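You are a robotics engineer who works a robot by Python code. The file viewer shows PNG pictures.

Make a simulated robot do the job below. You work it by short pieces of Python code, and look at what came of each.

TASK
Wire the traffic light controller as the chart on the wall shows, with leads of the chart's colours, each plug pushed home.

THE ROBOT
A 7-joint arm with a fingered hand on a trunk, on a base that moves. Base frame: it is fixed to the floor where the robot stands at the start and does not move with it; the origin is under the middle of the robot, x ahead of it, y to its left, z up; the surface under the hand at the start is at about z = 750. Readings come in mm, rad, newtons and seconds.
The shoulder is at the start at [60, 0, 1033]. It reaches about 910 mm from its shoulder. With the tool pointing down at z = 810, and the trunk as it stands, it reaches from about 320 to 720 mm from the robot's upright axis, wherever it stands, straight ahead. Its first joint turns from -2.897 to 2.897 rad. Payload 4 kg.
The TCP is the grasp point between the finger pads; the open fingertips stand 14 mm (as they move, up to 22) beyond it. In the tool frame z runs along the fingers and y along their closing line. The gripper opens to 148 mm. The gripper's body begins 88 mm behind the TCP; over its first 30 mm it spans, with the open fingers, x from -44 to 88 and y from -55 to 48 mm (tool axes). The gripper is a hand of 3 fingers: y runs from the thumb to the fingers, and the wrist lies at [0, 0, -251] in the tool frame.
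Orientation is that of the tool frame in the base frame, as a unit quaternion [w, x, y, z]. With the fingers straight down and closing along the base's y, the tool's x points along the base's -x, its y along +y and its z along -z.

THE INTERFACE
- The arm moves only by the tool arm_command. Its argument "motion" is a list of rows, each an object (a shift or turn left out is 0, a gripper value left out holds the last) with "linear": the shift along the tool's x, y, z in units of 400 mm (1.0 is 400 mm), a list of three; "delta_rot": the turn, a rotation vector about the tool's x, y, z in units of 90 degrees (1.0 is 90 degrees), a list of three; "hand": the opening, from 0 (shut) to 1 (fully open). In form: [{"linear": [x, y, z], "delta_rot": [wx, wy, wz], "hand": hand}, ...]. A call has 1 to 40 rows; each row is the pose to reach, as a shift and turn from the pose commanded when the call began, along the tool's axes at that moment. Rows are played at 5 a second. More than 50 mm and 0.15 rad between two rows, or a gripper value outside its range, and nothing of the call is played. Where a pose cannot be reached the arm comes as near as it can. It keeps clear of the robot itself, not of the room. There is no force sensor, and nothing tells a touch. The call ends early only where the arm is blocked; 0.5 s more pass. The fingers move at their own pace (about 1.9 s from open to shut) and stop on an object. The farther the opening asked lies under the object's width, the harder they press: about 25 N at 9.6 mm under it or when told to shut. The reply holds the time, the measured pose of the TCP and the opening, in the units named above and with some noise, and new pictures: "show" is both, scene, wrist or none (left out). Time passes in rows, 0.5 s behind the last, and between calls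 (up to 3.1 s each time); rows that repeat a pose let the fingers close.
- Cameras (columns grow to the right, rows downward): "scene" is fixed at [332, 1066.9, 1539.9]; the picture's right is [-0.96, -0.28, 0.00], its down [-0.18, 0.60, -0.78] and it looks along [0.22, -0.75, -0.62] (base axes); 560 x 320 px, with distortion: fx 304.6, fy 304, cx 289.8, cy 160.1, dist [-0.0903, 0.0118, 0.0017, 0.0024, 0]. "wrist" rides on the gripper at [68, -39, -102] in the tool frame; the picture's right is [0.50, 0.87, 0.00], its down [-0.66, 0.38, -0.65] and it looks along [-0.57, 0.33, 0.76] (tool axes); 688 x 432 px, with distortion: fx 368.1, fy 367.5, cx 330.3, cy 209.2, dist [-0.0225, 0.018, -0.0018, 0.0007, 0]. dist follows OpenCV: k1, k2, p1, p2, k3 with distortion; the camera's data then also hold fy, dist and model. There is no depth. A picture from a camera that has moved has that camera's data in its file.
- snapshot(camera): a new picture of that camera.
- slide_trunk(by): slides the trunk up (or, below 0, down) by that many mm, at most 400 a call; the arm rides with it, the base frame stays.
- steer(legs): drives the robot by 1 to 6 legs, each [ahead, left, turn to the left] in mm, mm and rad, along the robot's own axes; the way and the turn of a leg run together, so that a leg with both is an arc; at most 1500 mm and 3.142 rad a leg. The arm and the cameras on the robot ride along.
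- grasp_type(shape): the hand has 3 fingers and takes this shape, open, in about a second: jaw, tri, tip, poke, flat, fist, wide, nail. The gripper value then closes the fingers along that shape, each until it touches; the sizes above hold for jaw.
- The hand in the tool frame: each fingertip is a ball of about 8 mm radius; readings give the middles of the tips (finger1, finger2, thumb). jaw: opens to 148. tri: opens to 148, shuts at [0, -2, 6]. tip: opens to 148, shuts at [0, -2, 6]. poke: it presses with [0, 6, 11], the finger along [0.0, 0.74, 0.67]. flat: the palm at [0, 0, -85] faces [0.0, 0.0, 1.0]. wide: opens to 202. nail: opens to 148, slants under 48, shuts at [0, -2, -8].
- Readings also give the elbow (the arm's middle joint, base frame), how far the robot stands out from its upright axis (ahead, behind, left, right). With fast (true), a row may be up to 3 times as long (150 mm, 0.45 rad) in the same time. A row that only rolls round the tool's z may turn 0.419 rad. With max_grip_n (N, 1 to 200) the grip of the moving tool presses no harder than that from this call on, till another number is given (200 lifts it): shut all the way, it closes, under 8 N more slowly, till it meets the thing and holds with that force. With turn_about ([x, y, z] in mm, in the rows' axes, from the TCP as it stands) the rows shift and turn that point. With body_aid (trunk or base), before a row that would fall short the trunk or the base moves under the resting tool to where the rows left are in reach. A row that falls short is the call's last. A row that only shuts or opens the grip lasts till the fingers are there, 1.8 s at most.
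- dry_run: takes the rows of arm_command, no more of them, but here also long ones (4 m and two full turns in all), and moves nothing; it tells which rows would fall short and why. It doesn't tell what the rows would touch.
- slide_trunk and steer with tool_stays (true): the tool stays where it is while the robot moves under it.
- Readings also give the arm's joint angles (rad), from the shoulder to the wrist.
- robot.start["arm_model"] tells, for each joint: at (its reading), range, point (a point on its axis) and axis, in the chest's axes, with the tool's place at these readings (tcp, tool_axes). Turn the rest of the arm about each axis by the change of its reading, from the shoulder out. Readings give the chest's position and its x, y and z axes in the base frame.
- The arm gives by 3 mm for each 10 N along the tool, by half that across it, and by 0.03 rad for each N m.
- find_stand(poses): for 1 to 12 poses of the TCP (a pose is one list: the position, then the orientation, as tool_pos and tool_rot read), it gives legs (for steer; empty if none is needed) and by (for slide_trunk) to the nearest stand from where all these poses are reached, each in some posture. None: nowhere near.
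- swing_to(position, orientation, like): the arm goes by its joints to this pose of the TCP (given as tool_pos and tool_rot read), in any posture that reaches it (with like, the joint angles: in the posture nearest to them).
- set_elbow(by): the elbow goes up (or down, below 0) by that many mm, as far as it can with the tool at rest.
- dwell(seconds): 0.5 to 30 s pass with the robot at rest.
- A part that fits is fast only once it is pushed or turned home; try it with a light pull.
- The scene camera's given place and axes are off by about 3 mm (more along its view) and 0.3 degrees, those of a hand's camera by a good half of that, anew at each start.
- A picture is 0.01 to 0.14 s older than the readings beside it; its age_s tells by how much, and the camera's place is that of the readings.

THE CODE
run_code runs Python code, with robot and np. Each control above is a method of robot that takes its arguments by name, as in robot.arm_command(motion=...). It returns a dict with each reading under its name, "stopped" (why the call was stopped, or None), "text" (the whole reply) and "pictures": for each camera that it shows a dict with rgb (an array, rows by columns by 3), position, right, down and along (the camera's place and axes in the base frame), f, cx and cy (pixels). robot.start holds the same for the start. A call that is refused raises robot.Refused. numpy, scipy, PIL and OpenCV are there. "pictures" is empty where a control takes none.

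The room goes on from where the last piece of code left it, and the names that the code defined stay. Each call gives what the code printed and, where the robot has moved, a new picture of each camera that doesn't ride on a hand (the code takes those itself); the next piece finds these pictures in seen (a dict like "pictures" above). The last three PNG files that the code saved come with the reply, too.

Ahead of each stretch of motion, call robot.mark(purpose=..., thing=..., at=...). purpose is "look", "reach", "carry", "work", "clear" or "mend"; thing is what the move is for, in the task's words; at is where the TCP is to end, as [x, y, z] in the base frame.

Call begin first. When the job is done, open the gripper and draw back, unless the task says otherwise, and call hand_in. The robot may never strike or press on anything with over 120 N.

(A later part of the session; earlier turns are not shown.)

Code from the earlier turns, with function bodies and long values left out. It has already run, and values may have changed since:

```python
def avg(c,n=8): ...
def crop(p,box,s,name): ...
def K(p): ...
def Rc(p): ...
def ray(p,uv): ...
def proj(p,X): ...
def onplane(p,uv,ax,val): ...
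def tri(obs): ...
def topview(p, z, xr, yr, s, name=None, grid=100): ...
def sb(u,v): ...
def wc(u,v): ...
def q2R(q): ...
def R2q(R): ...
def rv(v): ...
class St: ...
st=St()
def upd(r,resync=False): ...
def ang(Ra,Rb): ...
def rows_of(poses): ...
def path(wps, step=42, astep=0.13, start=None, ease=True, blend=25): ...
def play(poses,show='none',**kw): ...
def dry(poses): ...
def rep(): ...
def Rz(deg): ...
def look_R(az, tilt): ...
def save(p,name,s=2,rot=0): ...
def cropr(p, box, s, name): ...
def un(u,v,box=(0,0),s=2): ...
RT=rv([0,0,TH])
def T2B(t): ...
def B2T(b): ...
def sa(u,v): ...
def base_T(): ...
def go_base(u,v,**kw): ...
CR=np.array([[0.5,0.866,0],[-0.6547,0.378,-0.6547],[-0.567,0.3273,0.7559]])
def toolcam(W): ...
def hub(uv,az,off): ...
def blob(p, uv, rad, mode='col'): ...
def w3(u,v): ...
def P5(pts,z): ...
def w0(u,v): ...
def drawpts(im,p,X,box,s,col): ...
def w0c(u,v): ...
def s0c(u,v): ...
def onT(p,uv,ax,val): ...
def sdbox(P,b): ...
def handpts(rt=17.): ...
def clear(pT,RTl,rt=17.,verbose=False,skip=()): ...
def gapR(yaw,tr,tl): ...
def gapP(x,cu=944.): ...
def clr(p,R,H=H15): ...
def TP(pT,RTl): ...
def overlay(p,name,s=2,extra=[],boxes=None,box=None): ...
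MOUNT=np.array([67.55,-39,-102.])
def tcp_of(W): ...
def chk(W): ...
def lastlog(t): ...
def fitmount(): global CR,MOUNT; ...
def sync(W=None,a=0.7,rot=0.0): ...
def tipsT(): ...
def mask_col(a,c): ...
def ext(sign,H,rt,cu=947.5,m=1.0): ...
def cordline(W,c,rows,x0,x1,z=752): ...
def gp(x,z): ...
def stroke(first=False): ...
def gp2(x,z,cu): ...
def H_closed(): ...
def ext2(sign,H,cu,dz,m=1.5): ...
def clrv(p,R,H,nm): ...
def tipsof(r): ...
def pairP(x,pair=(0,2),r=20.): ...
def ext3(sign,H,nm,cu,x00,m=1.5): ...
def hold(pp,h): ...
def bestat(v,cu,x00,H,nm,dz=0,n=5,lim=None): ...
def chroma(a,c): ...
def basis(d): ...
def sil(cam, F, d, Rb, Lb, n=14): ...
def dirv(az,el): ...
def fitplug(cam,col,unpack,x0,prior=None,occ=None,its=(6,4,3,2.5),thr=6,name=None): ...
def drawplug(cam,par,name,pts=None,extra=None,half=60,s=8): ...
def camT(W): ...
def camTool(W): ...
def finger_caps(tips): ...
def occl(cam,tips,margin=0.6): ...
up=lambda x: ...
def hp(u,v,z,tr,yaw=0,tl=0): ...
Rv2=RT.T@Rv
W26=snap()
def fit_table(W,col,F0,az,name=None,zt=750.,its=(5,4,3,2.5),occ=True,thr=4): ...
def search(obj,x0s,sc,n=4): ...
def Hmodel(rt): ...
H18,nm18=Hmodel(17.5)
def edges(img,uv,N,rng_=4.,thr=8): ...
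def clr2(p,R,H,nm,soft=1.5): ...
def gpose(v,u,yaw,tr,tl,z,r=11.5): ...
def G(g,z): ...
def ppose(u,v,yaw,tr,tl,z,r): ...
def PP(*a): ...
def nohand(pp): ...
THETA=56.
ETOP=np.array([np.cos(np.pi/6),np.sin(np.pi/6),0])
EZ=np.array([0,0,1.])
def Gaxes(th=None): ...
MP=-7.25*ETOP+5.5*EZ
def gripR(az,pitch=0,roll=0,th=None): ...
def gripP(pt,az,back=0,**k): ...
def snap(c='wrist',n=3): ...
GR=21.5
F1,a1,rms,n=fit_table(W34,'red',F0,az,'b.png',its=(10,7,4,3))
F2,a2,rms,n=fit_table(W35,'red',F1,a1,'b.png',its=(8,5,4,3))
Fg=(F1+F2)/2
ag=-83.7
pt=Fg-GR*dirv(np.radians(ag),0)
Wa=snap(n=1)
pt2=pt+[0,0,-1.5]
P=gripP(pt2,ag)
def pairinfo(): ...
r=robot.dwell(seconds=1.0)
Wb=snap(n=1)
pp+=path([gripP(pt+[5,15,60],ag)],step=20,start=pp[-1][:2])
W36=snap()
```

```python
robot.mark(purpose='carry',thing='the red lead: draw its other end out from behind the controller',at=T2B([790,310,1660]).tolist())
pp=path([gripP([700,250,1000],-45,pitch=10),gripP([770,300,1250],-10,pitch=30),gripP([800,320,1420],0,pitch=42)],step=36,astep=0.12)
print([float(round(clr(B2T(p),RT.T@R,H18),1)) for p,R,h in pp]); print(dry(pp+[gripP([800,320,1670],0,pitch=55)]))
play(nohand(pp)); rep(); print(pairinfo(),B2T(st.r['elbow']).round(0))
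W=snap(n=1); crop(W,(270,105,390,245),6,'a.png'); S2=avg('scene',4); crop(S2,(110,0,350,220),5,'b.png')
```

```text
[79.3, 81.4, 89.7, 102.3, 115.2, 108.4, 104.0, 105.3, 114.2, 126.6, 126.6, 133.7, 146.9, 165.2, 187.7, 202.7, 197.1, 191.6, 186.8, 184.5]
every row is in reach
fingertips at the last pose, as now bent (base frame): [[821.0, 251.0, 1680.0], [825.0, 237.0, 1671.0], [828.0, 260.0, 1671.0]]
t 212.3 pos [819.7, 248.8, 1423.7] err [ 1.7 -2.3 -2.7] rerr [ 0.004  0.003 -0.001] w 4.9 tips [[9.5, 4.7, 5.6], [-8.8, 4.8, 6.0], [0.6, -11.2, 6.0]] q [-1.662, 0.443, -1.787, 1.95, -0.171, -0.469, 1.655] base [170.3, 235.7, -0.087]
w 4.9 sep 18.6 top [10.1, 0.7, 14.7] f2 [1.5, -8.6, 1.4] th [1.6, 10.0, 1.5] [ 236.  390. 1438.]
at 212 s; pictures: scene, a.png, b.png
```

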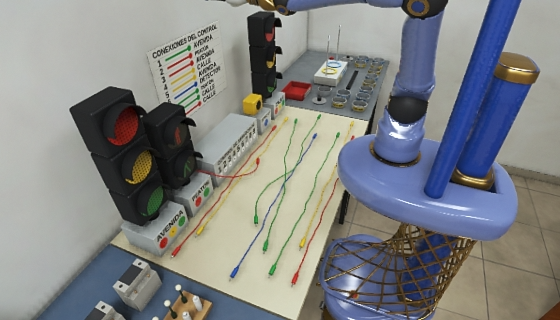

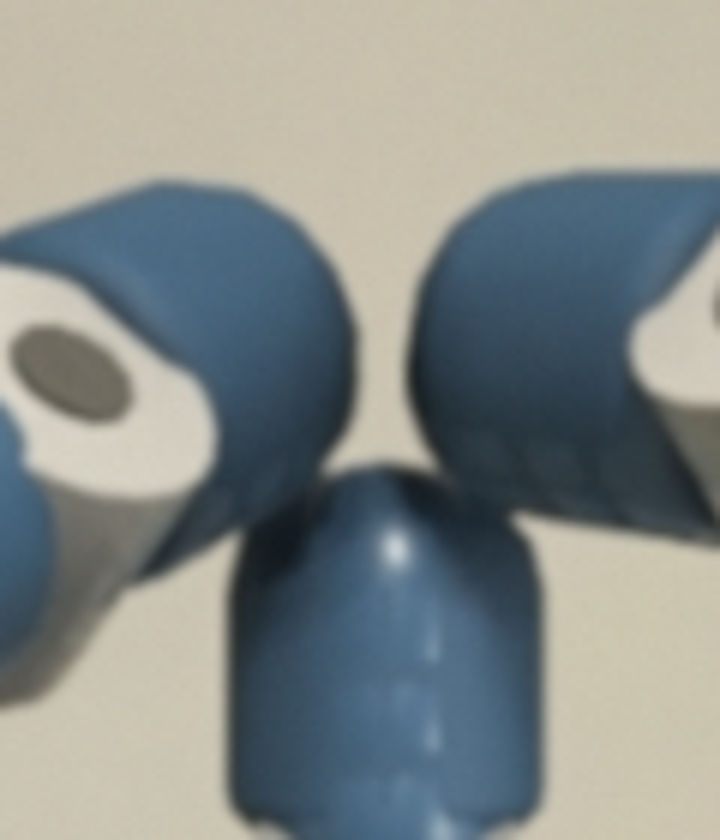

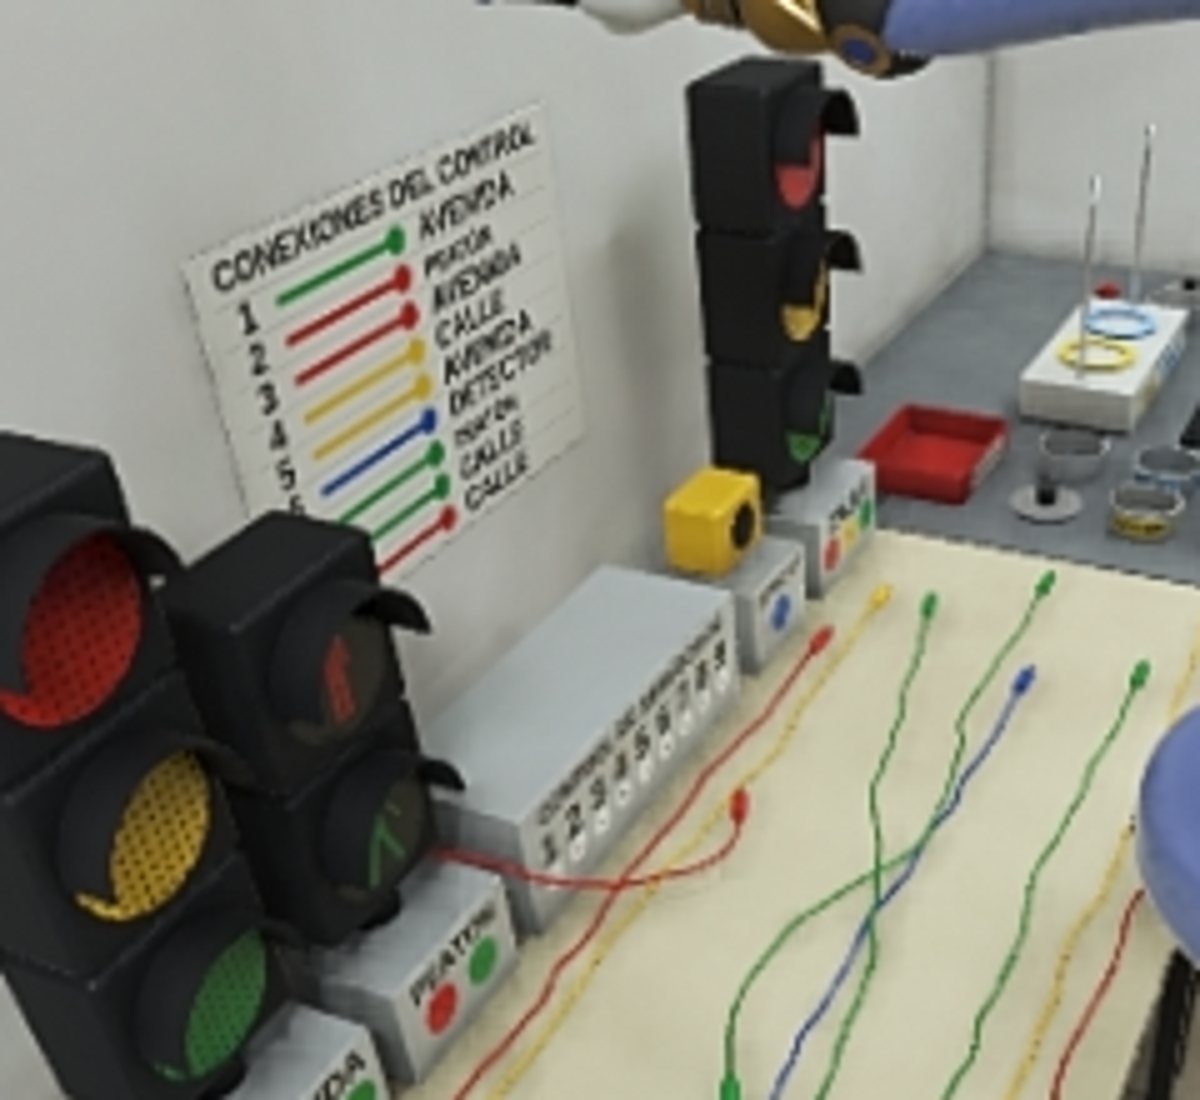

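```python
Rv3=rv([0,np.radians(14),0])@Rv2
pv3=np.array([915,420,1310.])-Rv3@MOUNT; print(pv3,(Rv3@CR.T)[:,2])
robot.mark(purpose='mend',thing='see how the red lead lies behind the controller',at=T2B(pv3).tolist())
pp=hold(path([TP(pv3+[-40,-30,60],rv([0,-0.4,0])@Rv3),TP(pv3,Rv3)]),20/148)
print([float(round(clr(B2T(p),RT.T@R,H18),1)) for p,R,h in pp]); print(dry(pp))
play(pp); rep(); print(B2T(st.r['elbow']).round(0))
W37=snap(); save(W37,'a.png')
```

```text
[ 891.97840164  419.27726143 1184.09220628] [-2.38454684e-01  5.56704077e-04 -9.71153466e-01]
[182.2, 177.2, 171.1, 164.5, 158.0, 151.7, 145.5, 139.5, 133.7, 128.1, 121.0, 104.7, 84.6, 69.1, 58.8]
every row is in reach
fingertips at the last pose, as now bent (base frame): [[932.0, 332.0, 1180.0], [919.0, 342.0, 1173.0], [934.0, 350.0, 1181.0]]
t 215.9 pos [927.3, 341.6, 1182.2] err [ 2.8  0.  -1.9] rerr [-0.003  0.003 -0.001] w 19.8 tips [[15.9, 9.3, 5.5], [-15.7, 9.2, 6.0], [0.1, -17.6, 5.2]] q [-0.513, 0.946, -0.833, 0.552, 0.609, 1.316, 2.199] base [170.3, 235.7, -0.087]
[ 473.  369. 1310.]
at 216 s; pictures: scene, a.png
```

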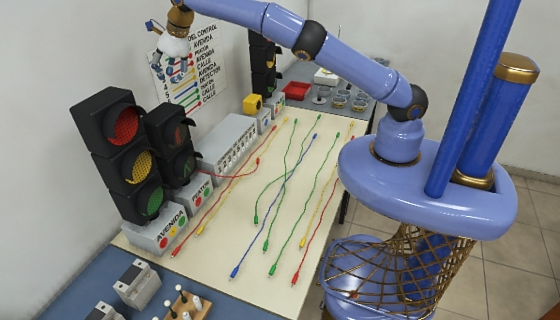

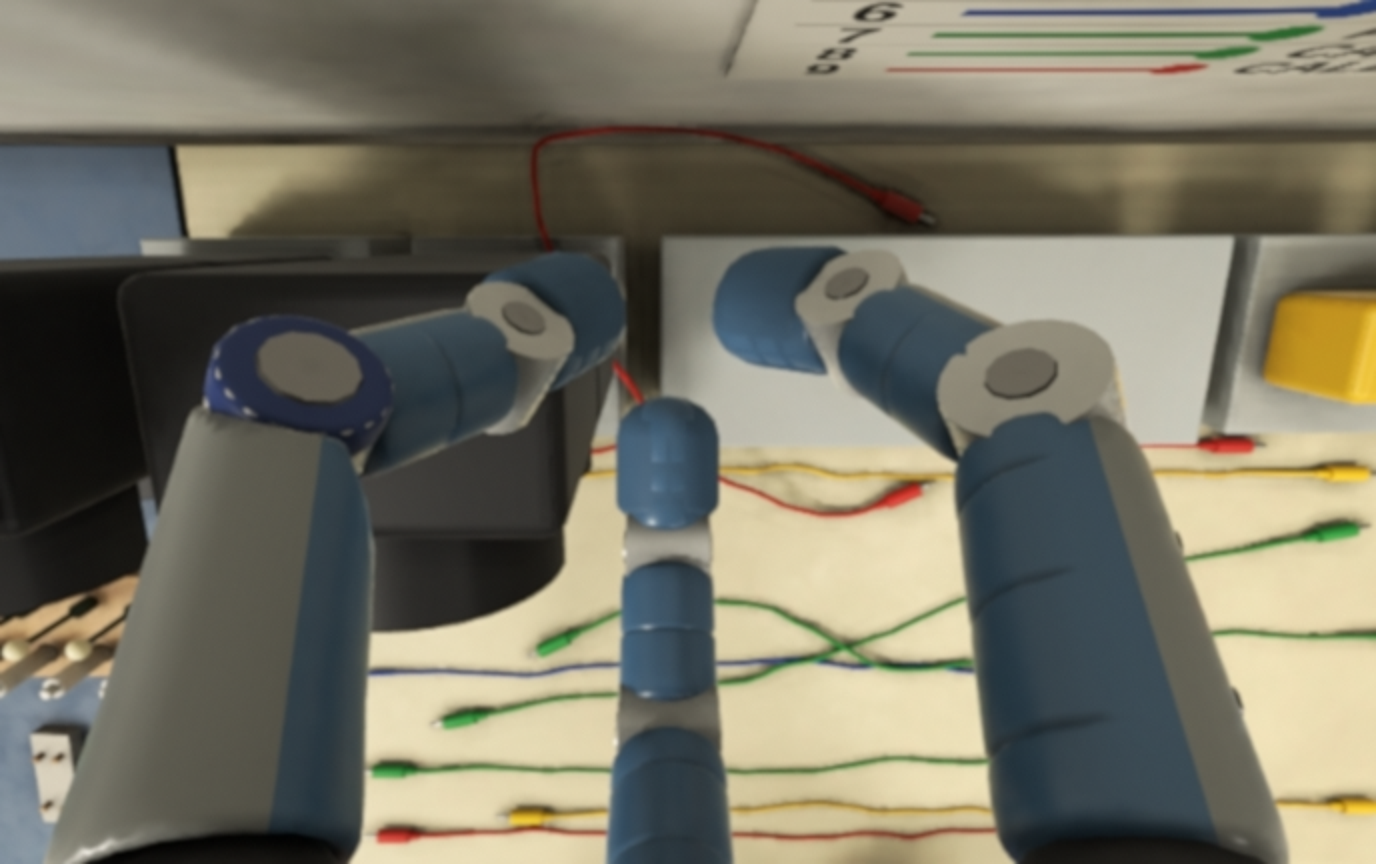

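```python
print(onT(W37,[w3(640,128),w3(700,131),w3(545,138)],0,991).round(0), onT(W26,[w3(300,289),w3(350,293)],0,991).round(0))
g=onT(W37,[w3(890,499),w3(921,488)],2,756); d=g[1]-g[0]; az=np.degrees(np.arctan2(d[1],d[0]))
F0,az,rms,n=fit_table(W37,'red',g[1],az,'b.png',occ=False); print(F0,az,rms,n)
GR=19.5
pre=gripP(F0-GR*dirv(np.radians(az),0)+[0,0,10],az,50)
fin=gripP(F0-GR*dirv(np.radians(az),0)+[0,0,1.5],az,0); print(clrv(B2T(fin[0]),RT.T@fin[1],H18,nm18))
pp=hold(path([gripP([730,340,1080],-35,th=45),gripP([700,270,900],az),pre]),21/148)
print([float(round(clr(B2T(p),RT.T@R,H18),1)) for p,R,h in pp]); print(dry(pp))
```

```text
[[991. 433. 765.]
 [991. 390. 750.]
 [991. 506. 712.]] [[991. 444. 756.]
 [991. 421. 743.]]
[722.85057514 213.3533614  755.95      ] -65.89262905480359 0.5374704786888062 43
[(19.0, 'ctl', 'cam'), (46.1, 'ctl', 'th'), (60.8, 'ctl', 'f1'), (60.9, 'ctl', 'palm'), (80.6, 'ctl', 'f2'), (99.8, 'peV', 'wrist')]
[60.2, 54.3, 50.4, 50.6, 41.7, 54.3, 68.3, 50.2, 53.3, 65.3, 77.7, 65.8, 62.2, 53.3, 45.4]
every row is in reach
fingertips at the last pose, as now bent (base frame): [[724.0, 194.0, 814.0], [704.0, 203.0, 792.0], [733.0, 214.0, 792.0]]
at 216 s; pictures: scene, b.png
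```

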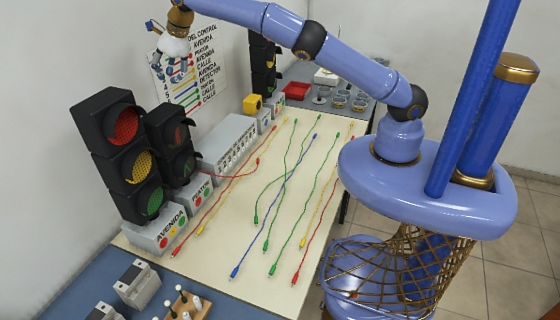

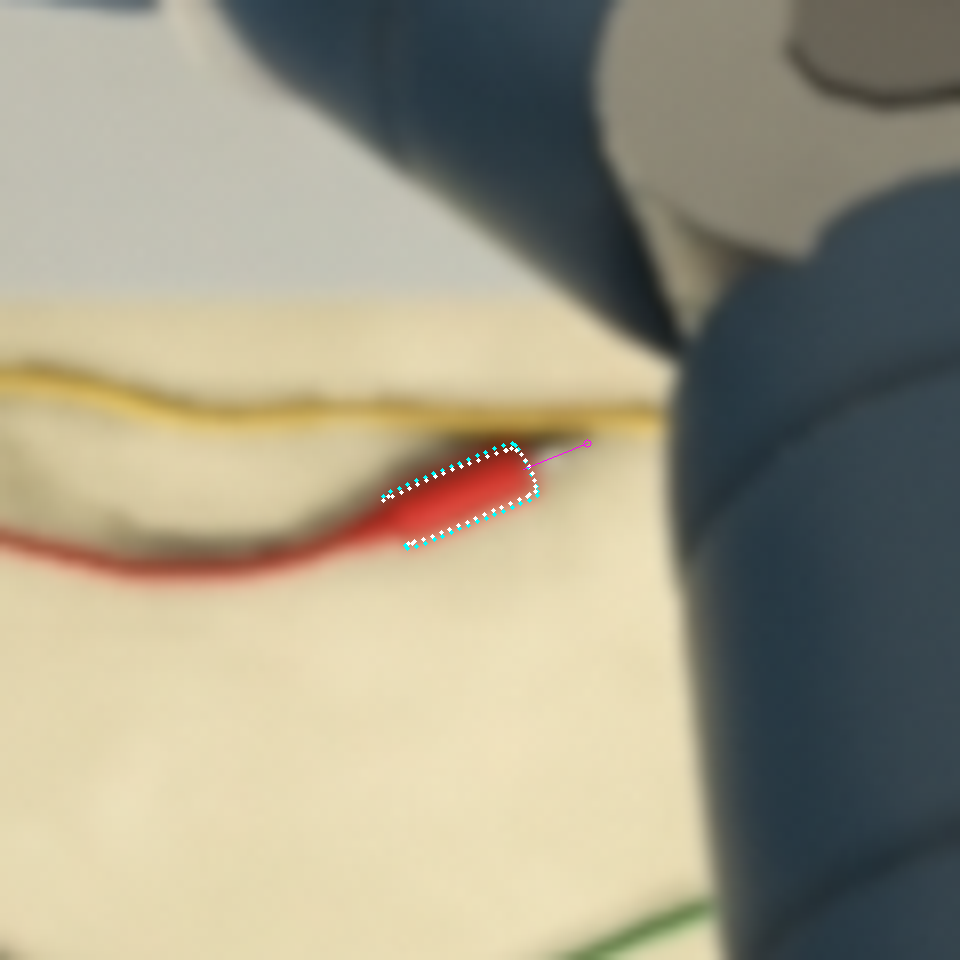

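```python
def look(n=3,a=0.25,contact=False):
    W=snap(n=n); pc,Rm=tcp_of(W)
    u,s,vt=np.linalg.svd(Rm+st.mR); Rm=u@vt
    m=(pc+st.mp)/2
    if contact: p=0.5*m+0.5*st.p
    else:
        st.p=st.p+a*(m-st.p); p=st.p.copy()
    W['raw']=(W['position'].copy(),Rc(W))
    W['position']=p+Rm@MOUNT; W['right'],W['down'],W['along']=CR@Rm.T; W['tcp']=(p,Rm); W['res']=B2T(m-st.p)
    return W
robot.mark(purpose='reach',thing='the plug of the red lead',at=fin[0].tolist())
play(pp); rep(); print(B2T(st.r['elbow']).round(0))
W38=look(); print(W38['res']); save(W38,'a.png')
F1,a1,rms,n=fit_table(W38,'red',F0,az,'b.png',its=(10,7,4,3)); print(F1,a1,rms,n)
```

```text
t 219.2 pos [719.1, 208.3, 802.5] err [ 0.9 -0.6 -0.5] rerr [-0.003 -0.     0.001] w 20.9 tips [[15.9, 9.3, 5.5], [-15.7, 9.2, 6.0], [-0.5, -19.1, 6.1]] q [-1.241, 1.59, -1.04, 1.691, 0.386, 0.567, 2.683] base [170.3, 235.7, -0.087]
[ 352.  556. 1107.]
[ 0.59953515 -0.47419901 -0.07183759]
[722.38005639 212.88808567 755.95      ] -66.13876119382795 0.22565962579679352 38
at 219 s; pictures: scene, a.png, b.png
```

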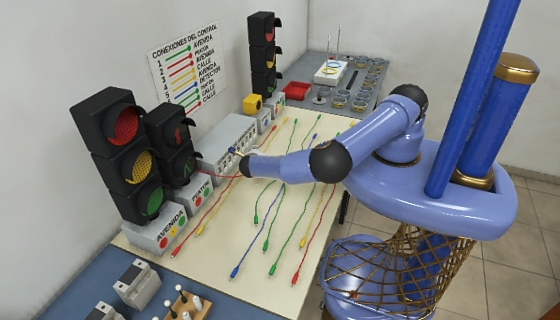

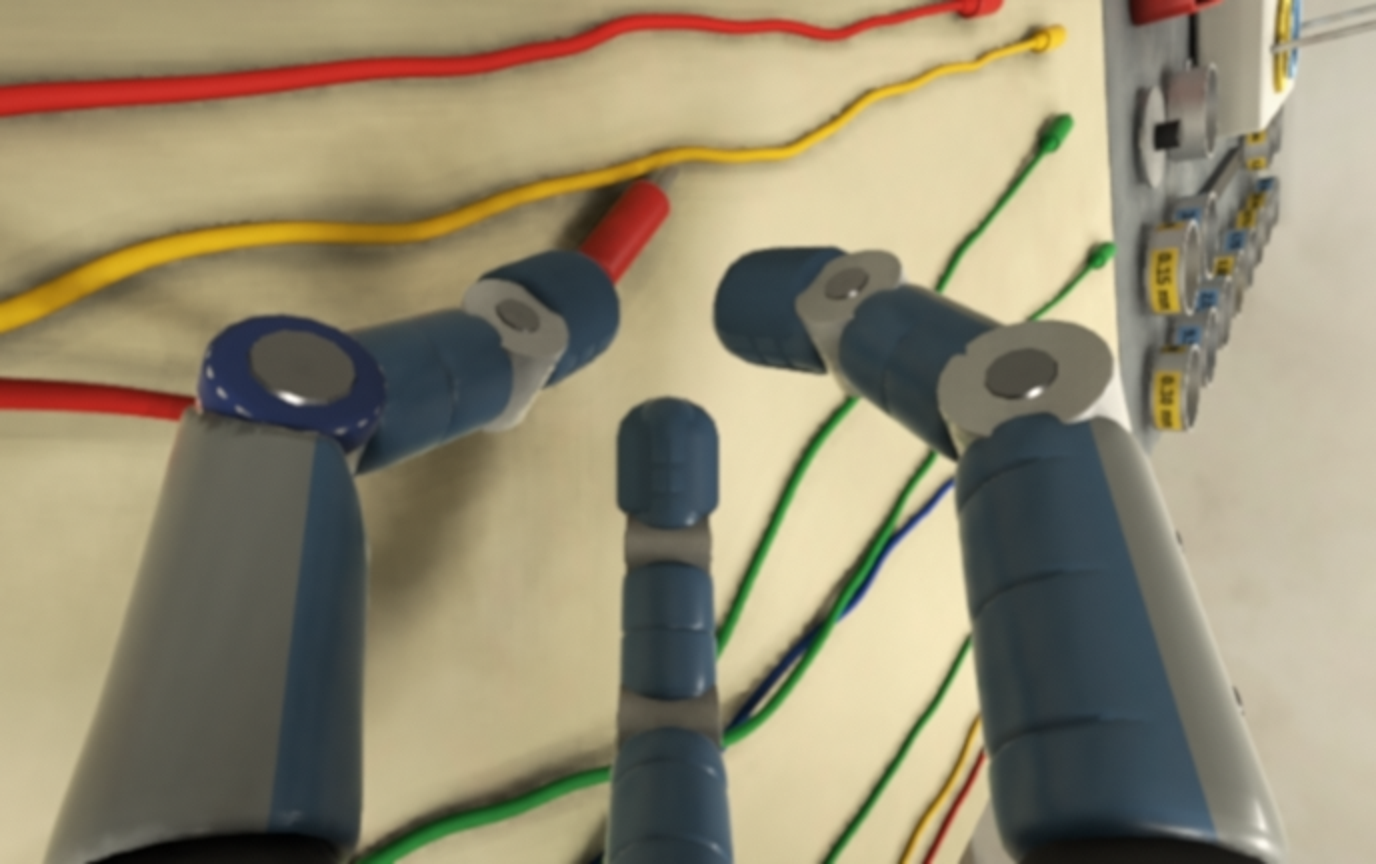

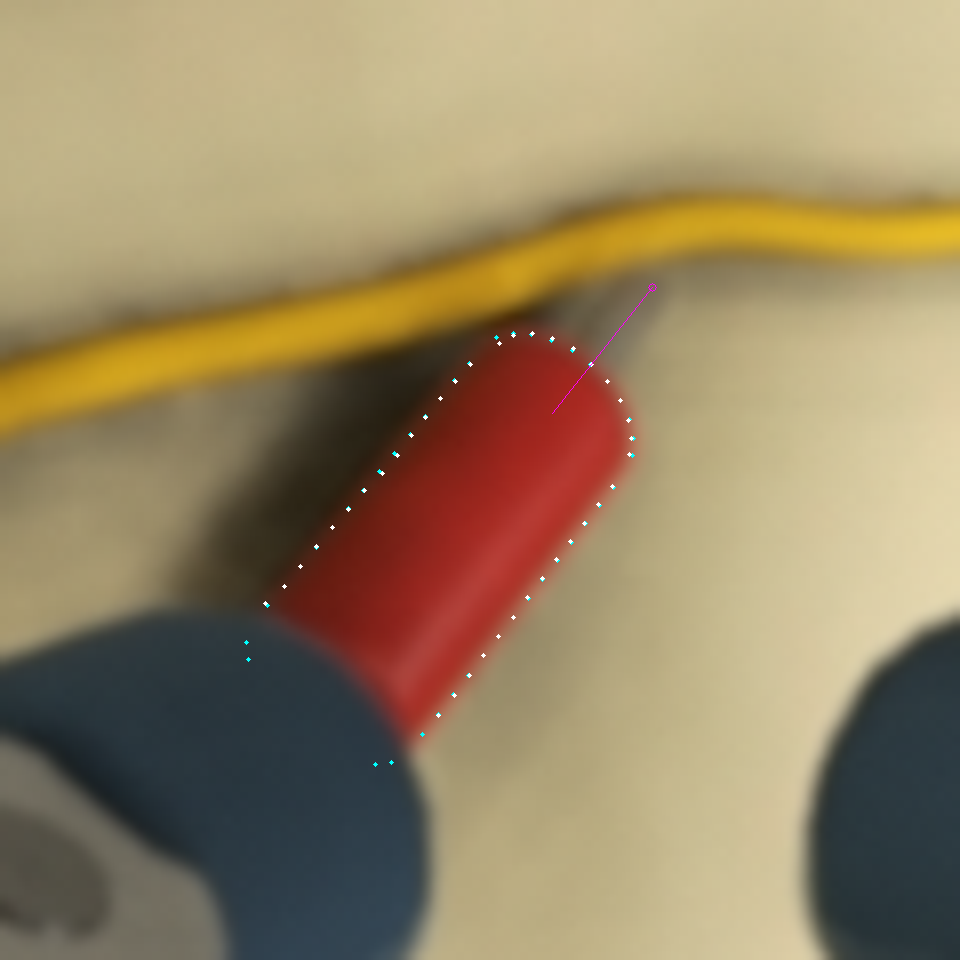

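```python
import inspect
print(THETA,EZ,ETOP,MOUNT,CR)
rep(); print(pairinfo()); print(tipsT())
S=avg('scene',6); save(S,'s.png',2.5)
W=snap('wrist',4); save(W,'w.png',2)
```

```text
56.0 [0. 0. 1.] [0.8660254 0.5       0.       ] [  66.90578918  -39.46242381 -101.73308873] [[ 4.99986775e-01  8.66032738e-01  7.22412022e-04]
 [-6.55392621e-01  3.78922901e-01 -6.53358973e-01]
 [-5.66103998e-01  3.26197382e-01  7.57047905e-01]]
t 219.2 pos [719.1, 208.3, 802.5] err [ 0.7 -0.4 -0.5] rerr [-0.003 -0.     0.001] w 20.9 tips [[15.9, 9.3, 5.5], [-15.7, 9.2, 6.0], [-0.5, -19.1, 6.1]] q [-1.241, 1.59, -1.04, 1.691, 0.386, 0.567, 2.683] base [170.3, 235.7, -0.087]
w 20.9 sep 32.1 top [14.4, -0.1, 21.3] f2 [-0.6, -15.8, -1.7] th [-1.0, 16.3, -2.6]
[[704.7 255.4 814.7]
 [684.2 262.5 791.7]
 [713.3 276.  790.8]]
at 219 s; pictures: s.png, w.png
```

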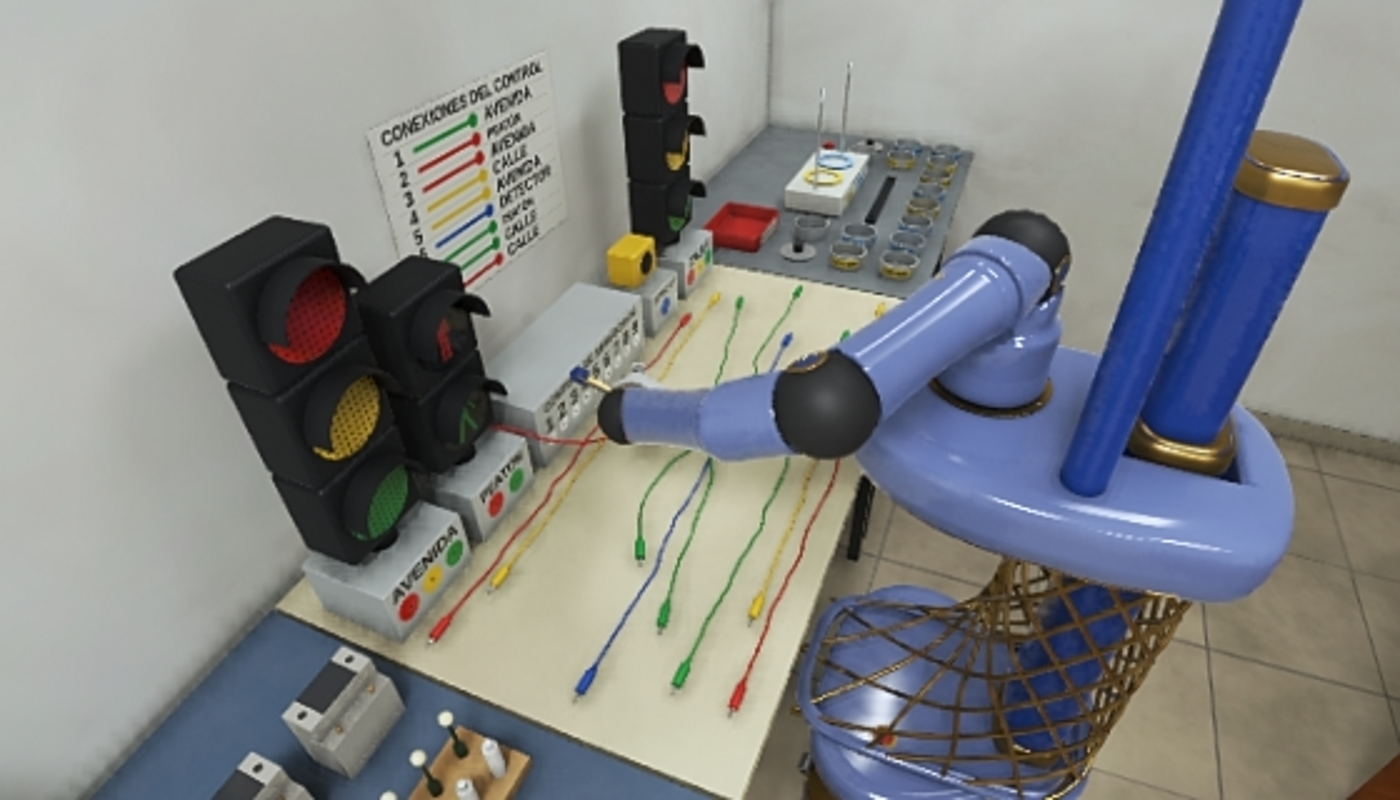

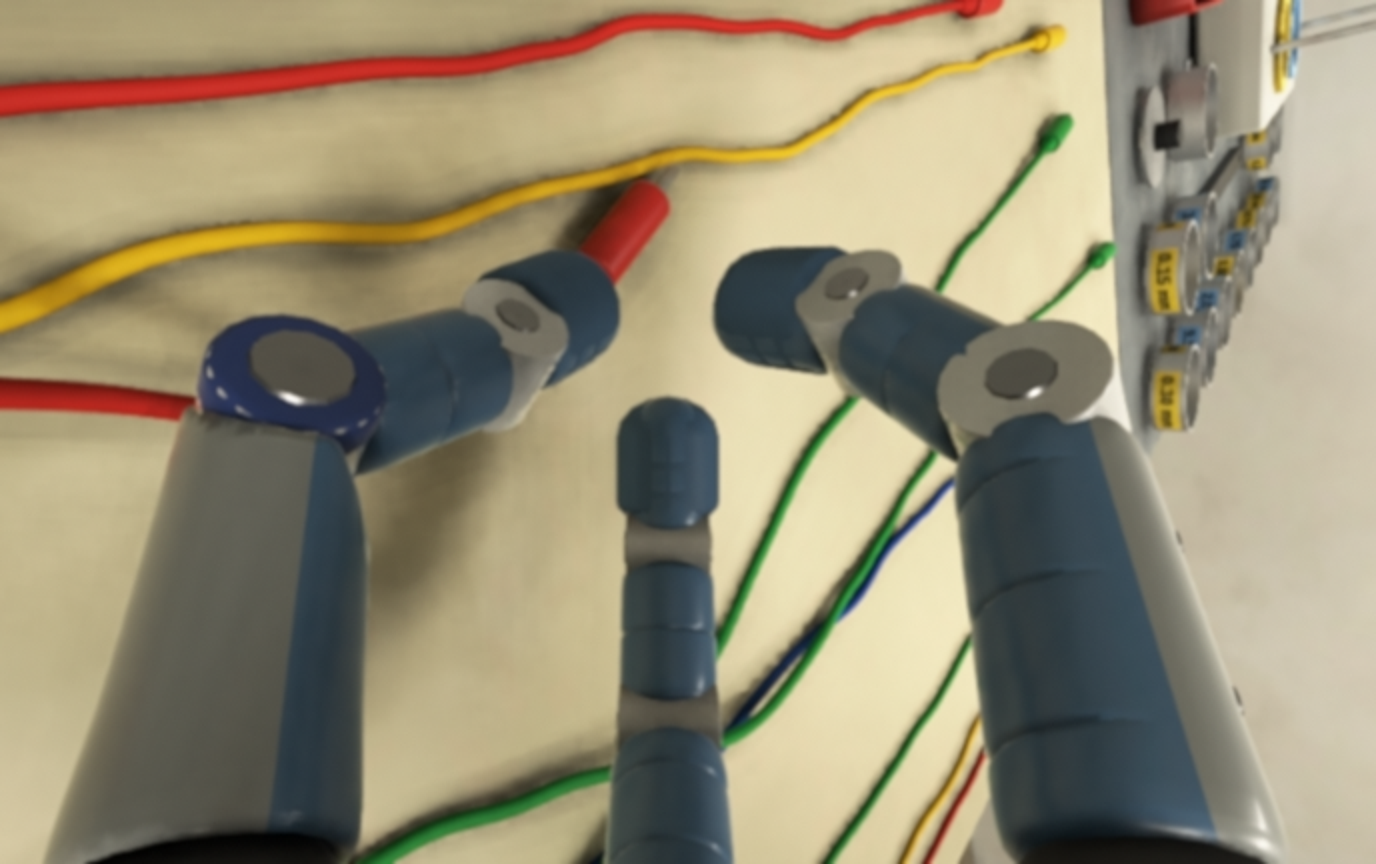

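```python
S=avg('scene',16); crop(S,(130,110,290,230),8,'s.png')
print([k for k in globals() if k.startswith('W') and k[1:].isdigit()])
print(F1,a1,GR)
```

```text
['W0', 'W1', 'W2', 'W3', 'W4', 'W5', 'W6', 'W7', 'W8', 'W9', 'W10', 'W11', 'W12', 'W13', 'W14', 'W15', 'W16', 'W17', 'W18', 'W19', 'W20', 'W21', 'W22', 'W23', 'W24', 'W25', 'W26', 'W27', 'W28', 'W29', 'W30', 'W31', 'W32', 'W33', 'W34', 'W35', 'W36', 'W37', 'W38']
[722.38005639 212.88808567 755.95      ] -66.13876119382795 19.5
at 219 s; pictures: s.png
```

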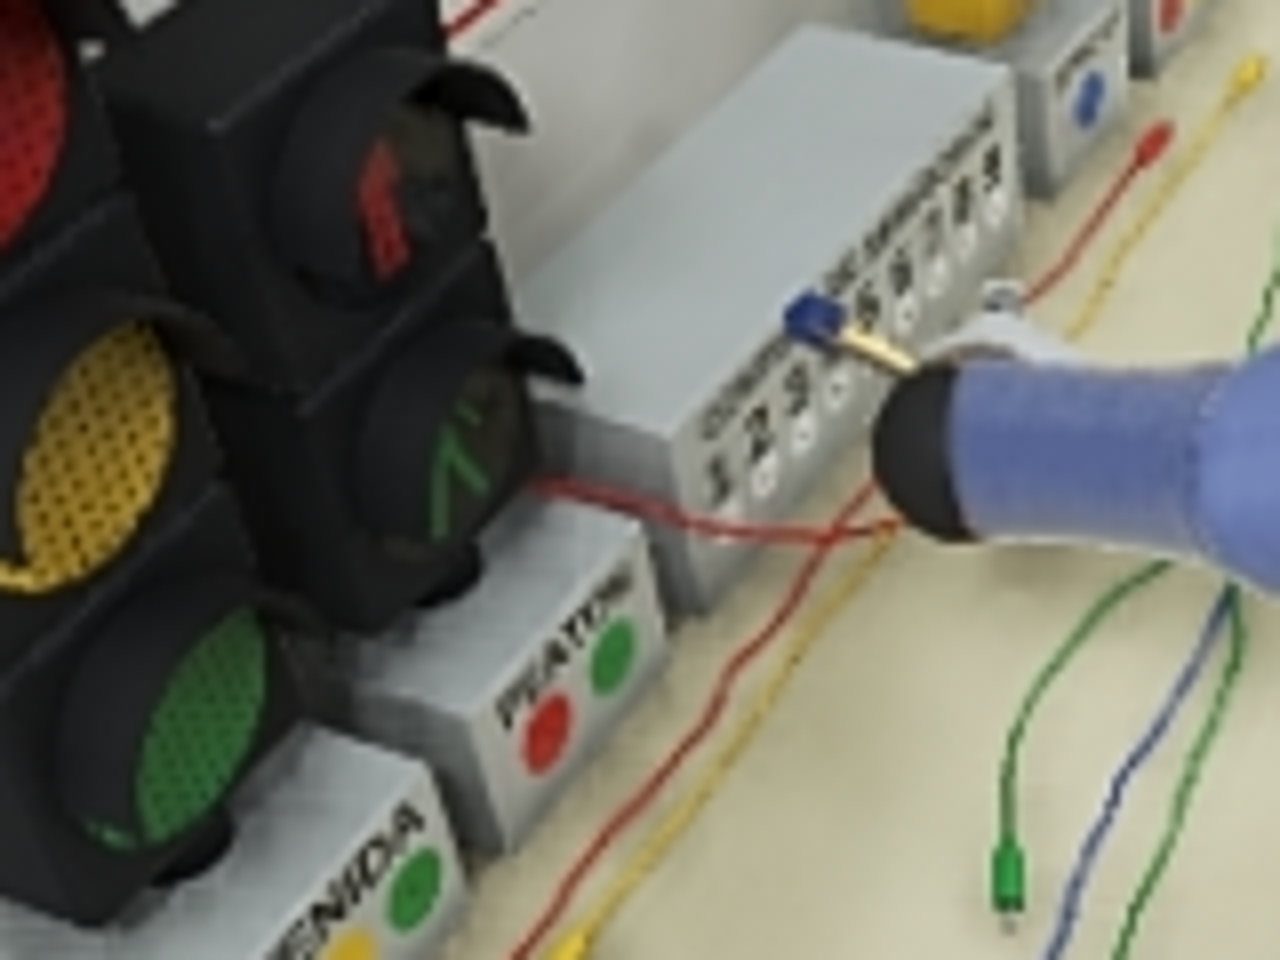

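```python
W=look(3,a=0)
print(onT(W,[w3(*q) for q in [(150,255),(300,232),(400,233),(480,207),(540,187),(620,170),(680,155)]],2,752.5).round(1))
d=dirv(np.radians(a1),0); pt=F1-19.5*d; pt[2]=758.3; print(pt)
l=np.array([-d[1],d[0],0]); print('thumb',pt+16.3*l,'f2',pt-15.8*l)
wps=[gripP(pt+[0,0,14],np.radians(a1),back=6),gripP(pt,np.radians(a1))]
print(wps[0][0],st.p)
pp=path(wps+[gripP([700,200,830],np.radians(-75)),gripP([620,50,880],np.radians(-105)),gripP([520,-250,900],np.radians(-115))])
print(dry(pp))
```

```text
[[739.5 322.3 752.5]
 [737.  298.7 752.5]
 [732.  280.2 752.5]
 [732.5 260.4 752.5]
 [733.  243.1 752.5]
 [731.5 216.8 752.5]
 [730.8 193.1 752.5]]
[714.49185805 230.72137833 758.3       ]
thumb [729.39866166 237.31510309 758.3       ] f2 [700.04231836 224.32991506 758.3       ]
[726.13531245 169.44177125 784.74124079] [718.39519316 208.7069198  802.97178268]
every row is in reach
fingertips at the last pose, as now bent (base frame): [[512.0, -296.0, 921.0], [495.0, -310.0, 898.0], [499.0, -277.0, 898.0]]
at 219 s; pictures: scene
```

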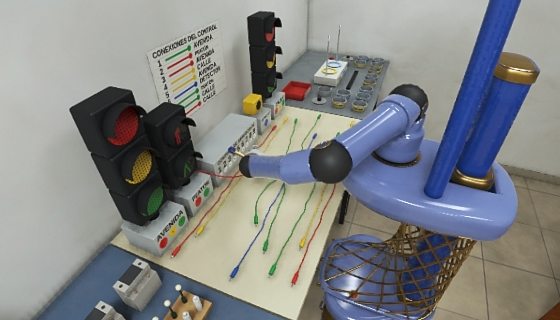

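```python
az=np.radians(a1)
robot.mark(purpose='reach',thing='plug of the red lead',at=gripP(pt,az)[0].round().tolist())
pp=path([gripP(pt-1.5*l+[0,0,14],az,back=6),gripP(pt-1.5*l,az)],step=22,blend=6)
play(nohand(pp))
print(pairinfo()); print(tipsT())
W39=look(3,contact=True); save(W39,'w0.png',2)
p,R=gripP(pt-[0,0,1.5],az)
play([(p,R,0.0)],max_grip_n=25)
print(pairinfo()); print(tipsT()); rep()
W40=look(3,contact=True); save(W40,'w.png',2)
```

```text
w 21.0 sep 29.0 top [14.4, -0.1, 21.3] f2 [-1.3, -16.1, -2.0] th [-1.2, 12.8, 0.4]
[[727.2 230.7 783.7]
 [711.3 215.2 760.2]
 [712.  244.  762.7]]
w 8.8 sep 23.8 top [11.3, 0.4, 13.8] f2 [-1.3, -16.1, -2.0] th [1.4, 7.0, 3.1]
[[725.3 231.3 773.8]
 [712.5 215.  758. ]
 [715.6 238.  763.1]]
t 222.6 pos [730.7, 169.3, 769.1] err [-0.4  0.4  3.2] rerr [ 0.001 -0.001  0.003] w 8.8 tips [[9.3, 4.9, 7.1], [-16.4, 9.1, 5.5], [0.1, -8.0, 4.9]] q [-0.993, 1.719, -0.913, 2.182, 0.047, -1.159, 2.372] base [170.3, 235.7, -0.087]
at 223 s; pictures: scene, w0.png, w.png
```

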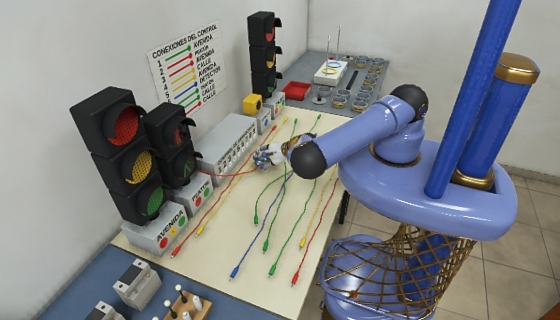

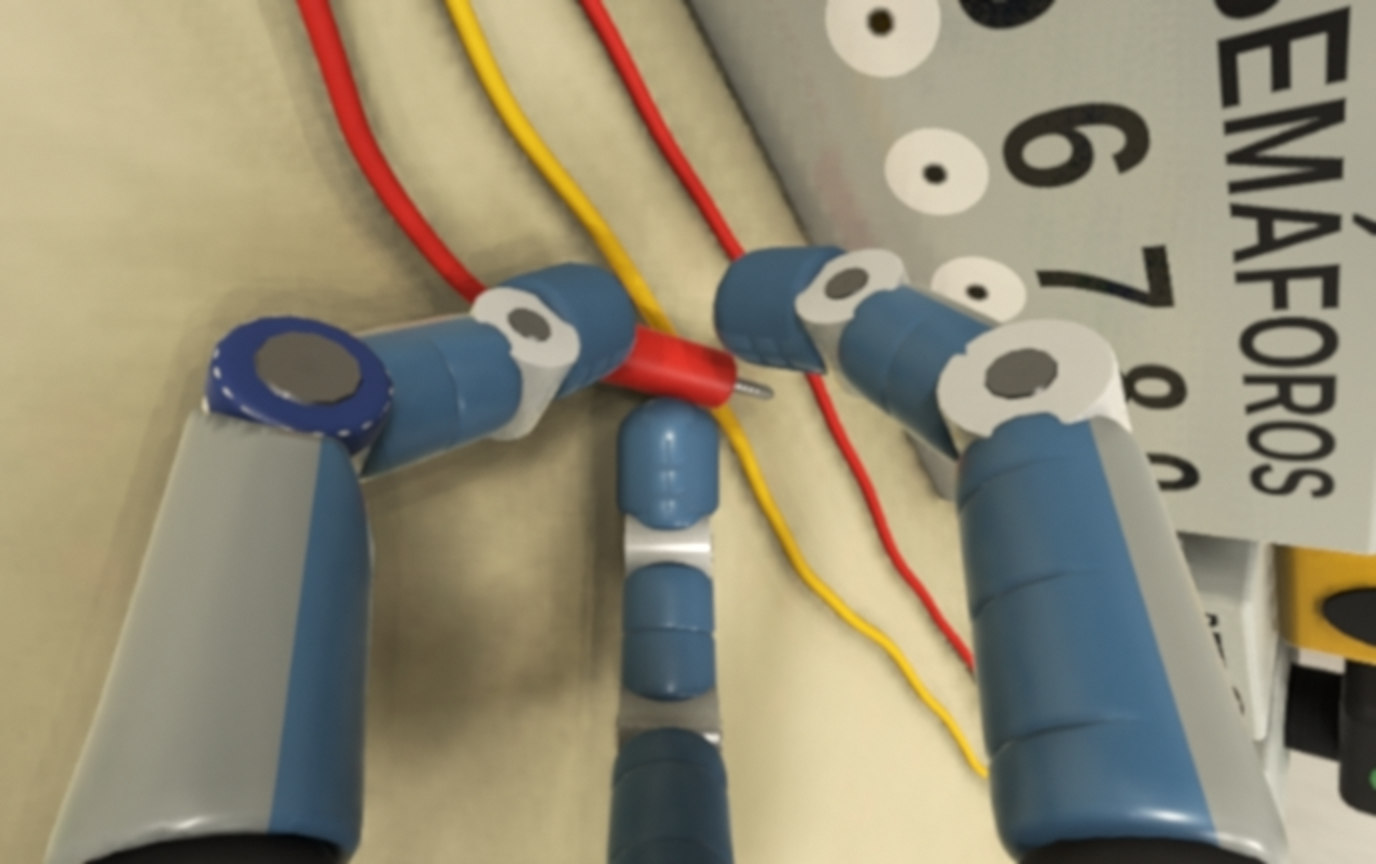

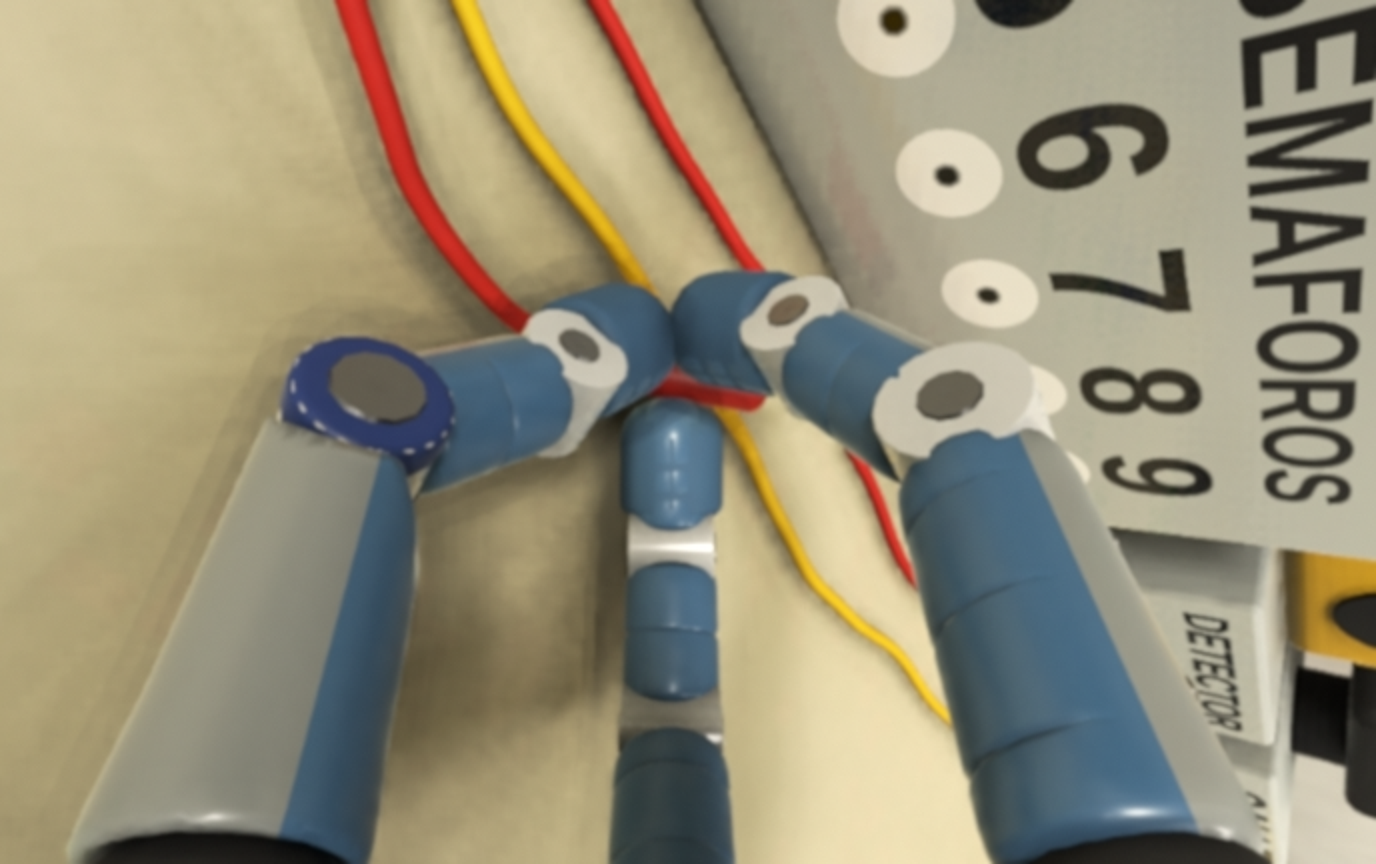

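```python
print(onT(W39,[w3(735,380),w3(772,392),w3(640,355)],2,756).round(1))
print(onT(W40,[w3(760,404),w3(670,392)],2,756).round(1))
F,a,rms,n=fit_table(W39,'red',onT(W39,[w3(733,380)],2,756)[0],-40,'f.png',its=(10,7,4,3)); print(F,a,rms,n)
crop(W40,(260,120,440,240),7,'w.png')
```

```text
[[736.1 203.  756. ]
 [743.5 190.7 756. ]
 [719.9 228.1 756. ]]
[[738.1 194.6 756. ]
 [720.4 218.7 756. ]]
code57:28: RuntimeWarning: invalid value encountered in divide
  ax=proj(cam,[F])[0]-proj(cam,[F-Lb*d])[0]; ax/=np.linalg.norm(ax)
code57:31: RuntimeWarning: invalid value encountered in divide
  t=ax if tag[i]=='s' else (uq[i]-uv[i])/np.linalg.norm(uq[i]-uv[i])
[731.81582777 208.55998808 755.95      ] -57.27697698311907 0.466067880951982 23
at 223 s; pictures: f.png, w.png
```

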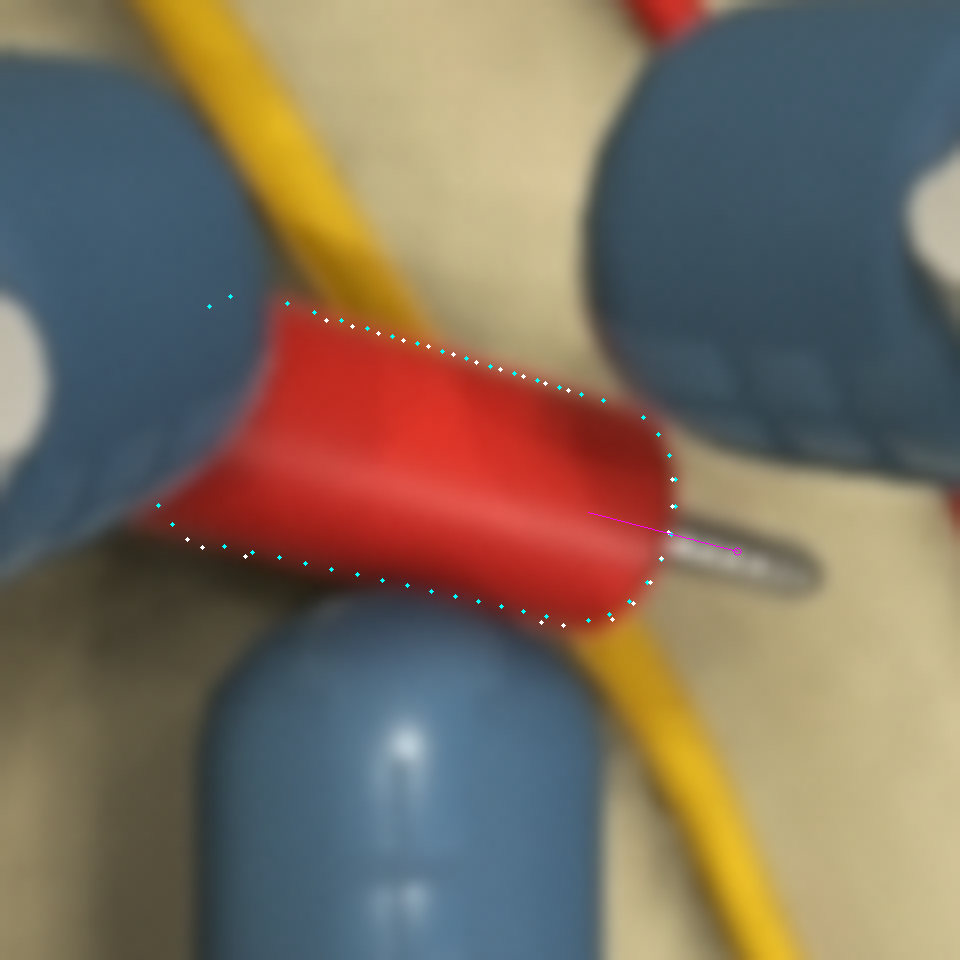

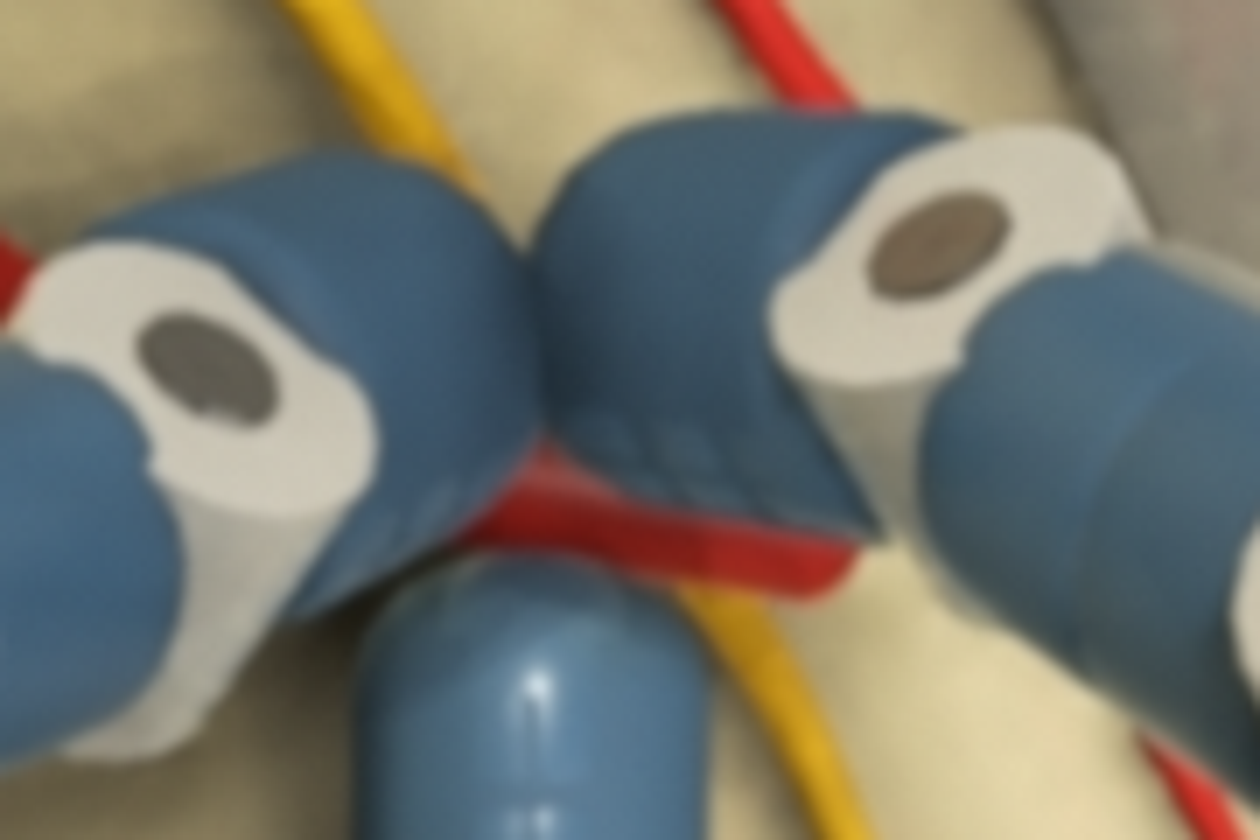

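```python
pt2=np.array([718,226,758.3])
robot.mark(purpose='mend',thing='plug of the red lead',at=gripP(pt2+[0,0,18],-57,back=18)[0].round().tolist())
h=21/148
a=gripP(pt+[0,0,2],-1.15); b=gripP(pt+[-2,0,20],-8)
pp=[(a[0],a[1],h)]+hold(path([b,gripP(pt2+[0,0,18],-57,back=18)],start=a,step=25,blend=8),h)
play(pp)
print(pairinfo()); rep()
W41=look(3); save(W41,'w.png',2)
```

```text
w 21.5 sep 32.0 top [14.8, 0.1, 20.4] f2 [-0.2, -15.5, -1.6] th [-1.1, 16.5, -1.4]
t 225.2 pos [727.7, 176.3, 794.7] err [ 0.3 -1.2 -0.8] rerr [ 0.005  0.001 -0.002] w 21.5 tips [[15.6, 8.9, 6.4], [-15.3, 9.1, 6.2], [0.4, -18.8, 5.4]] q [-1.203, 1.56, -0.998, 1.824, 0.394, 0.281, 2.555] base [170.3, 235.7, -0.087]
at 225 s; pictures: scene, w.png
```

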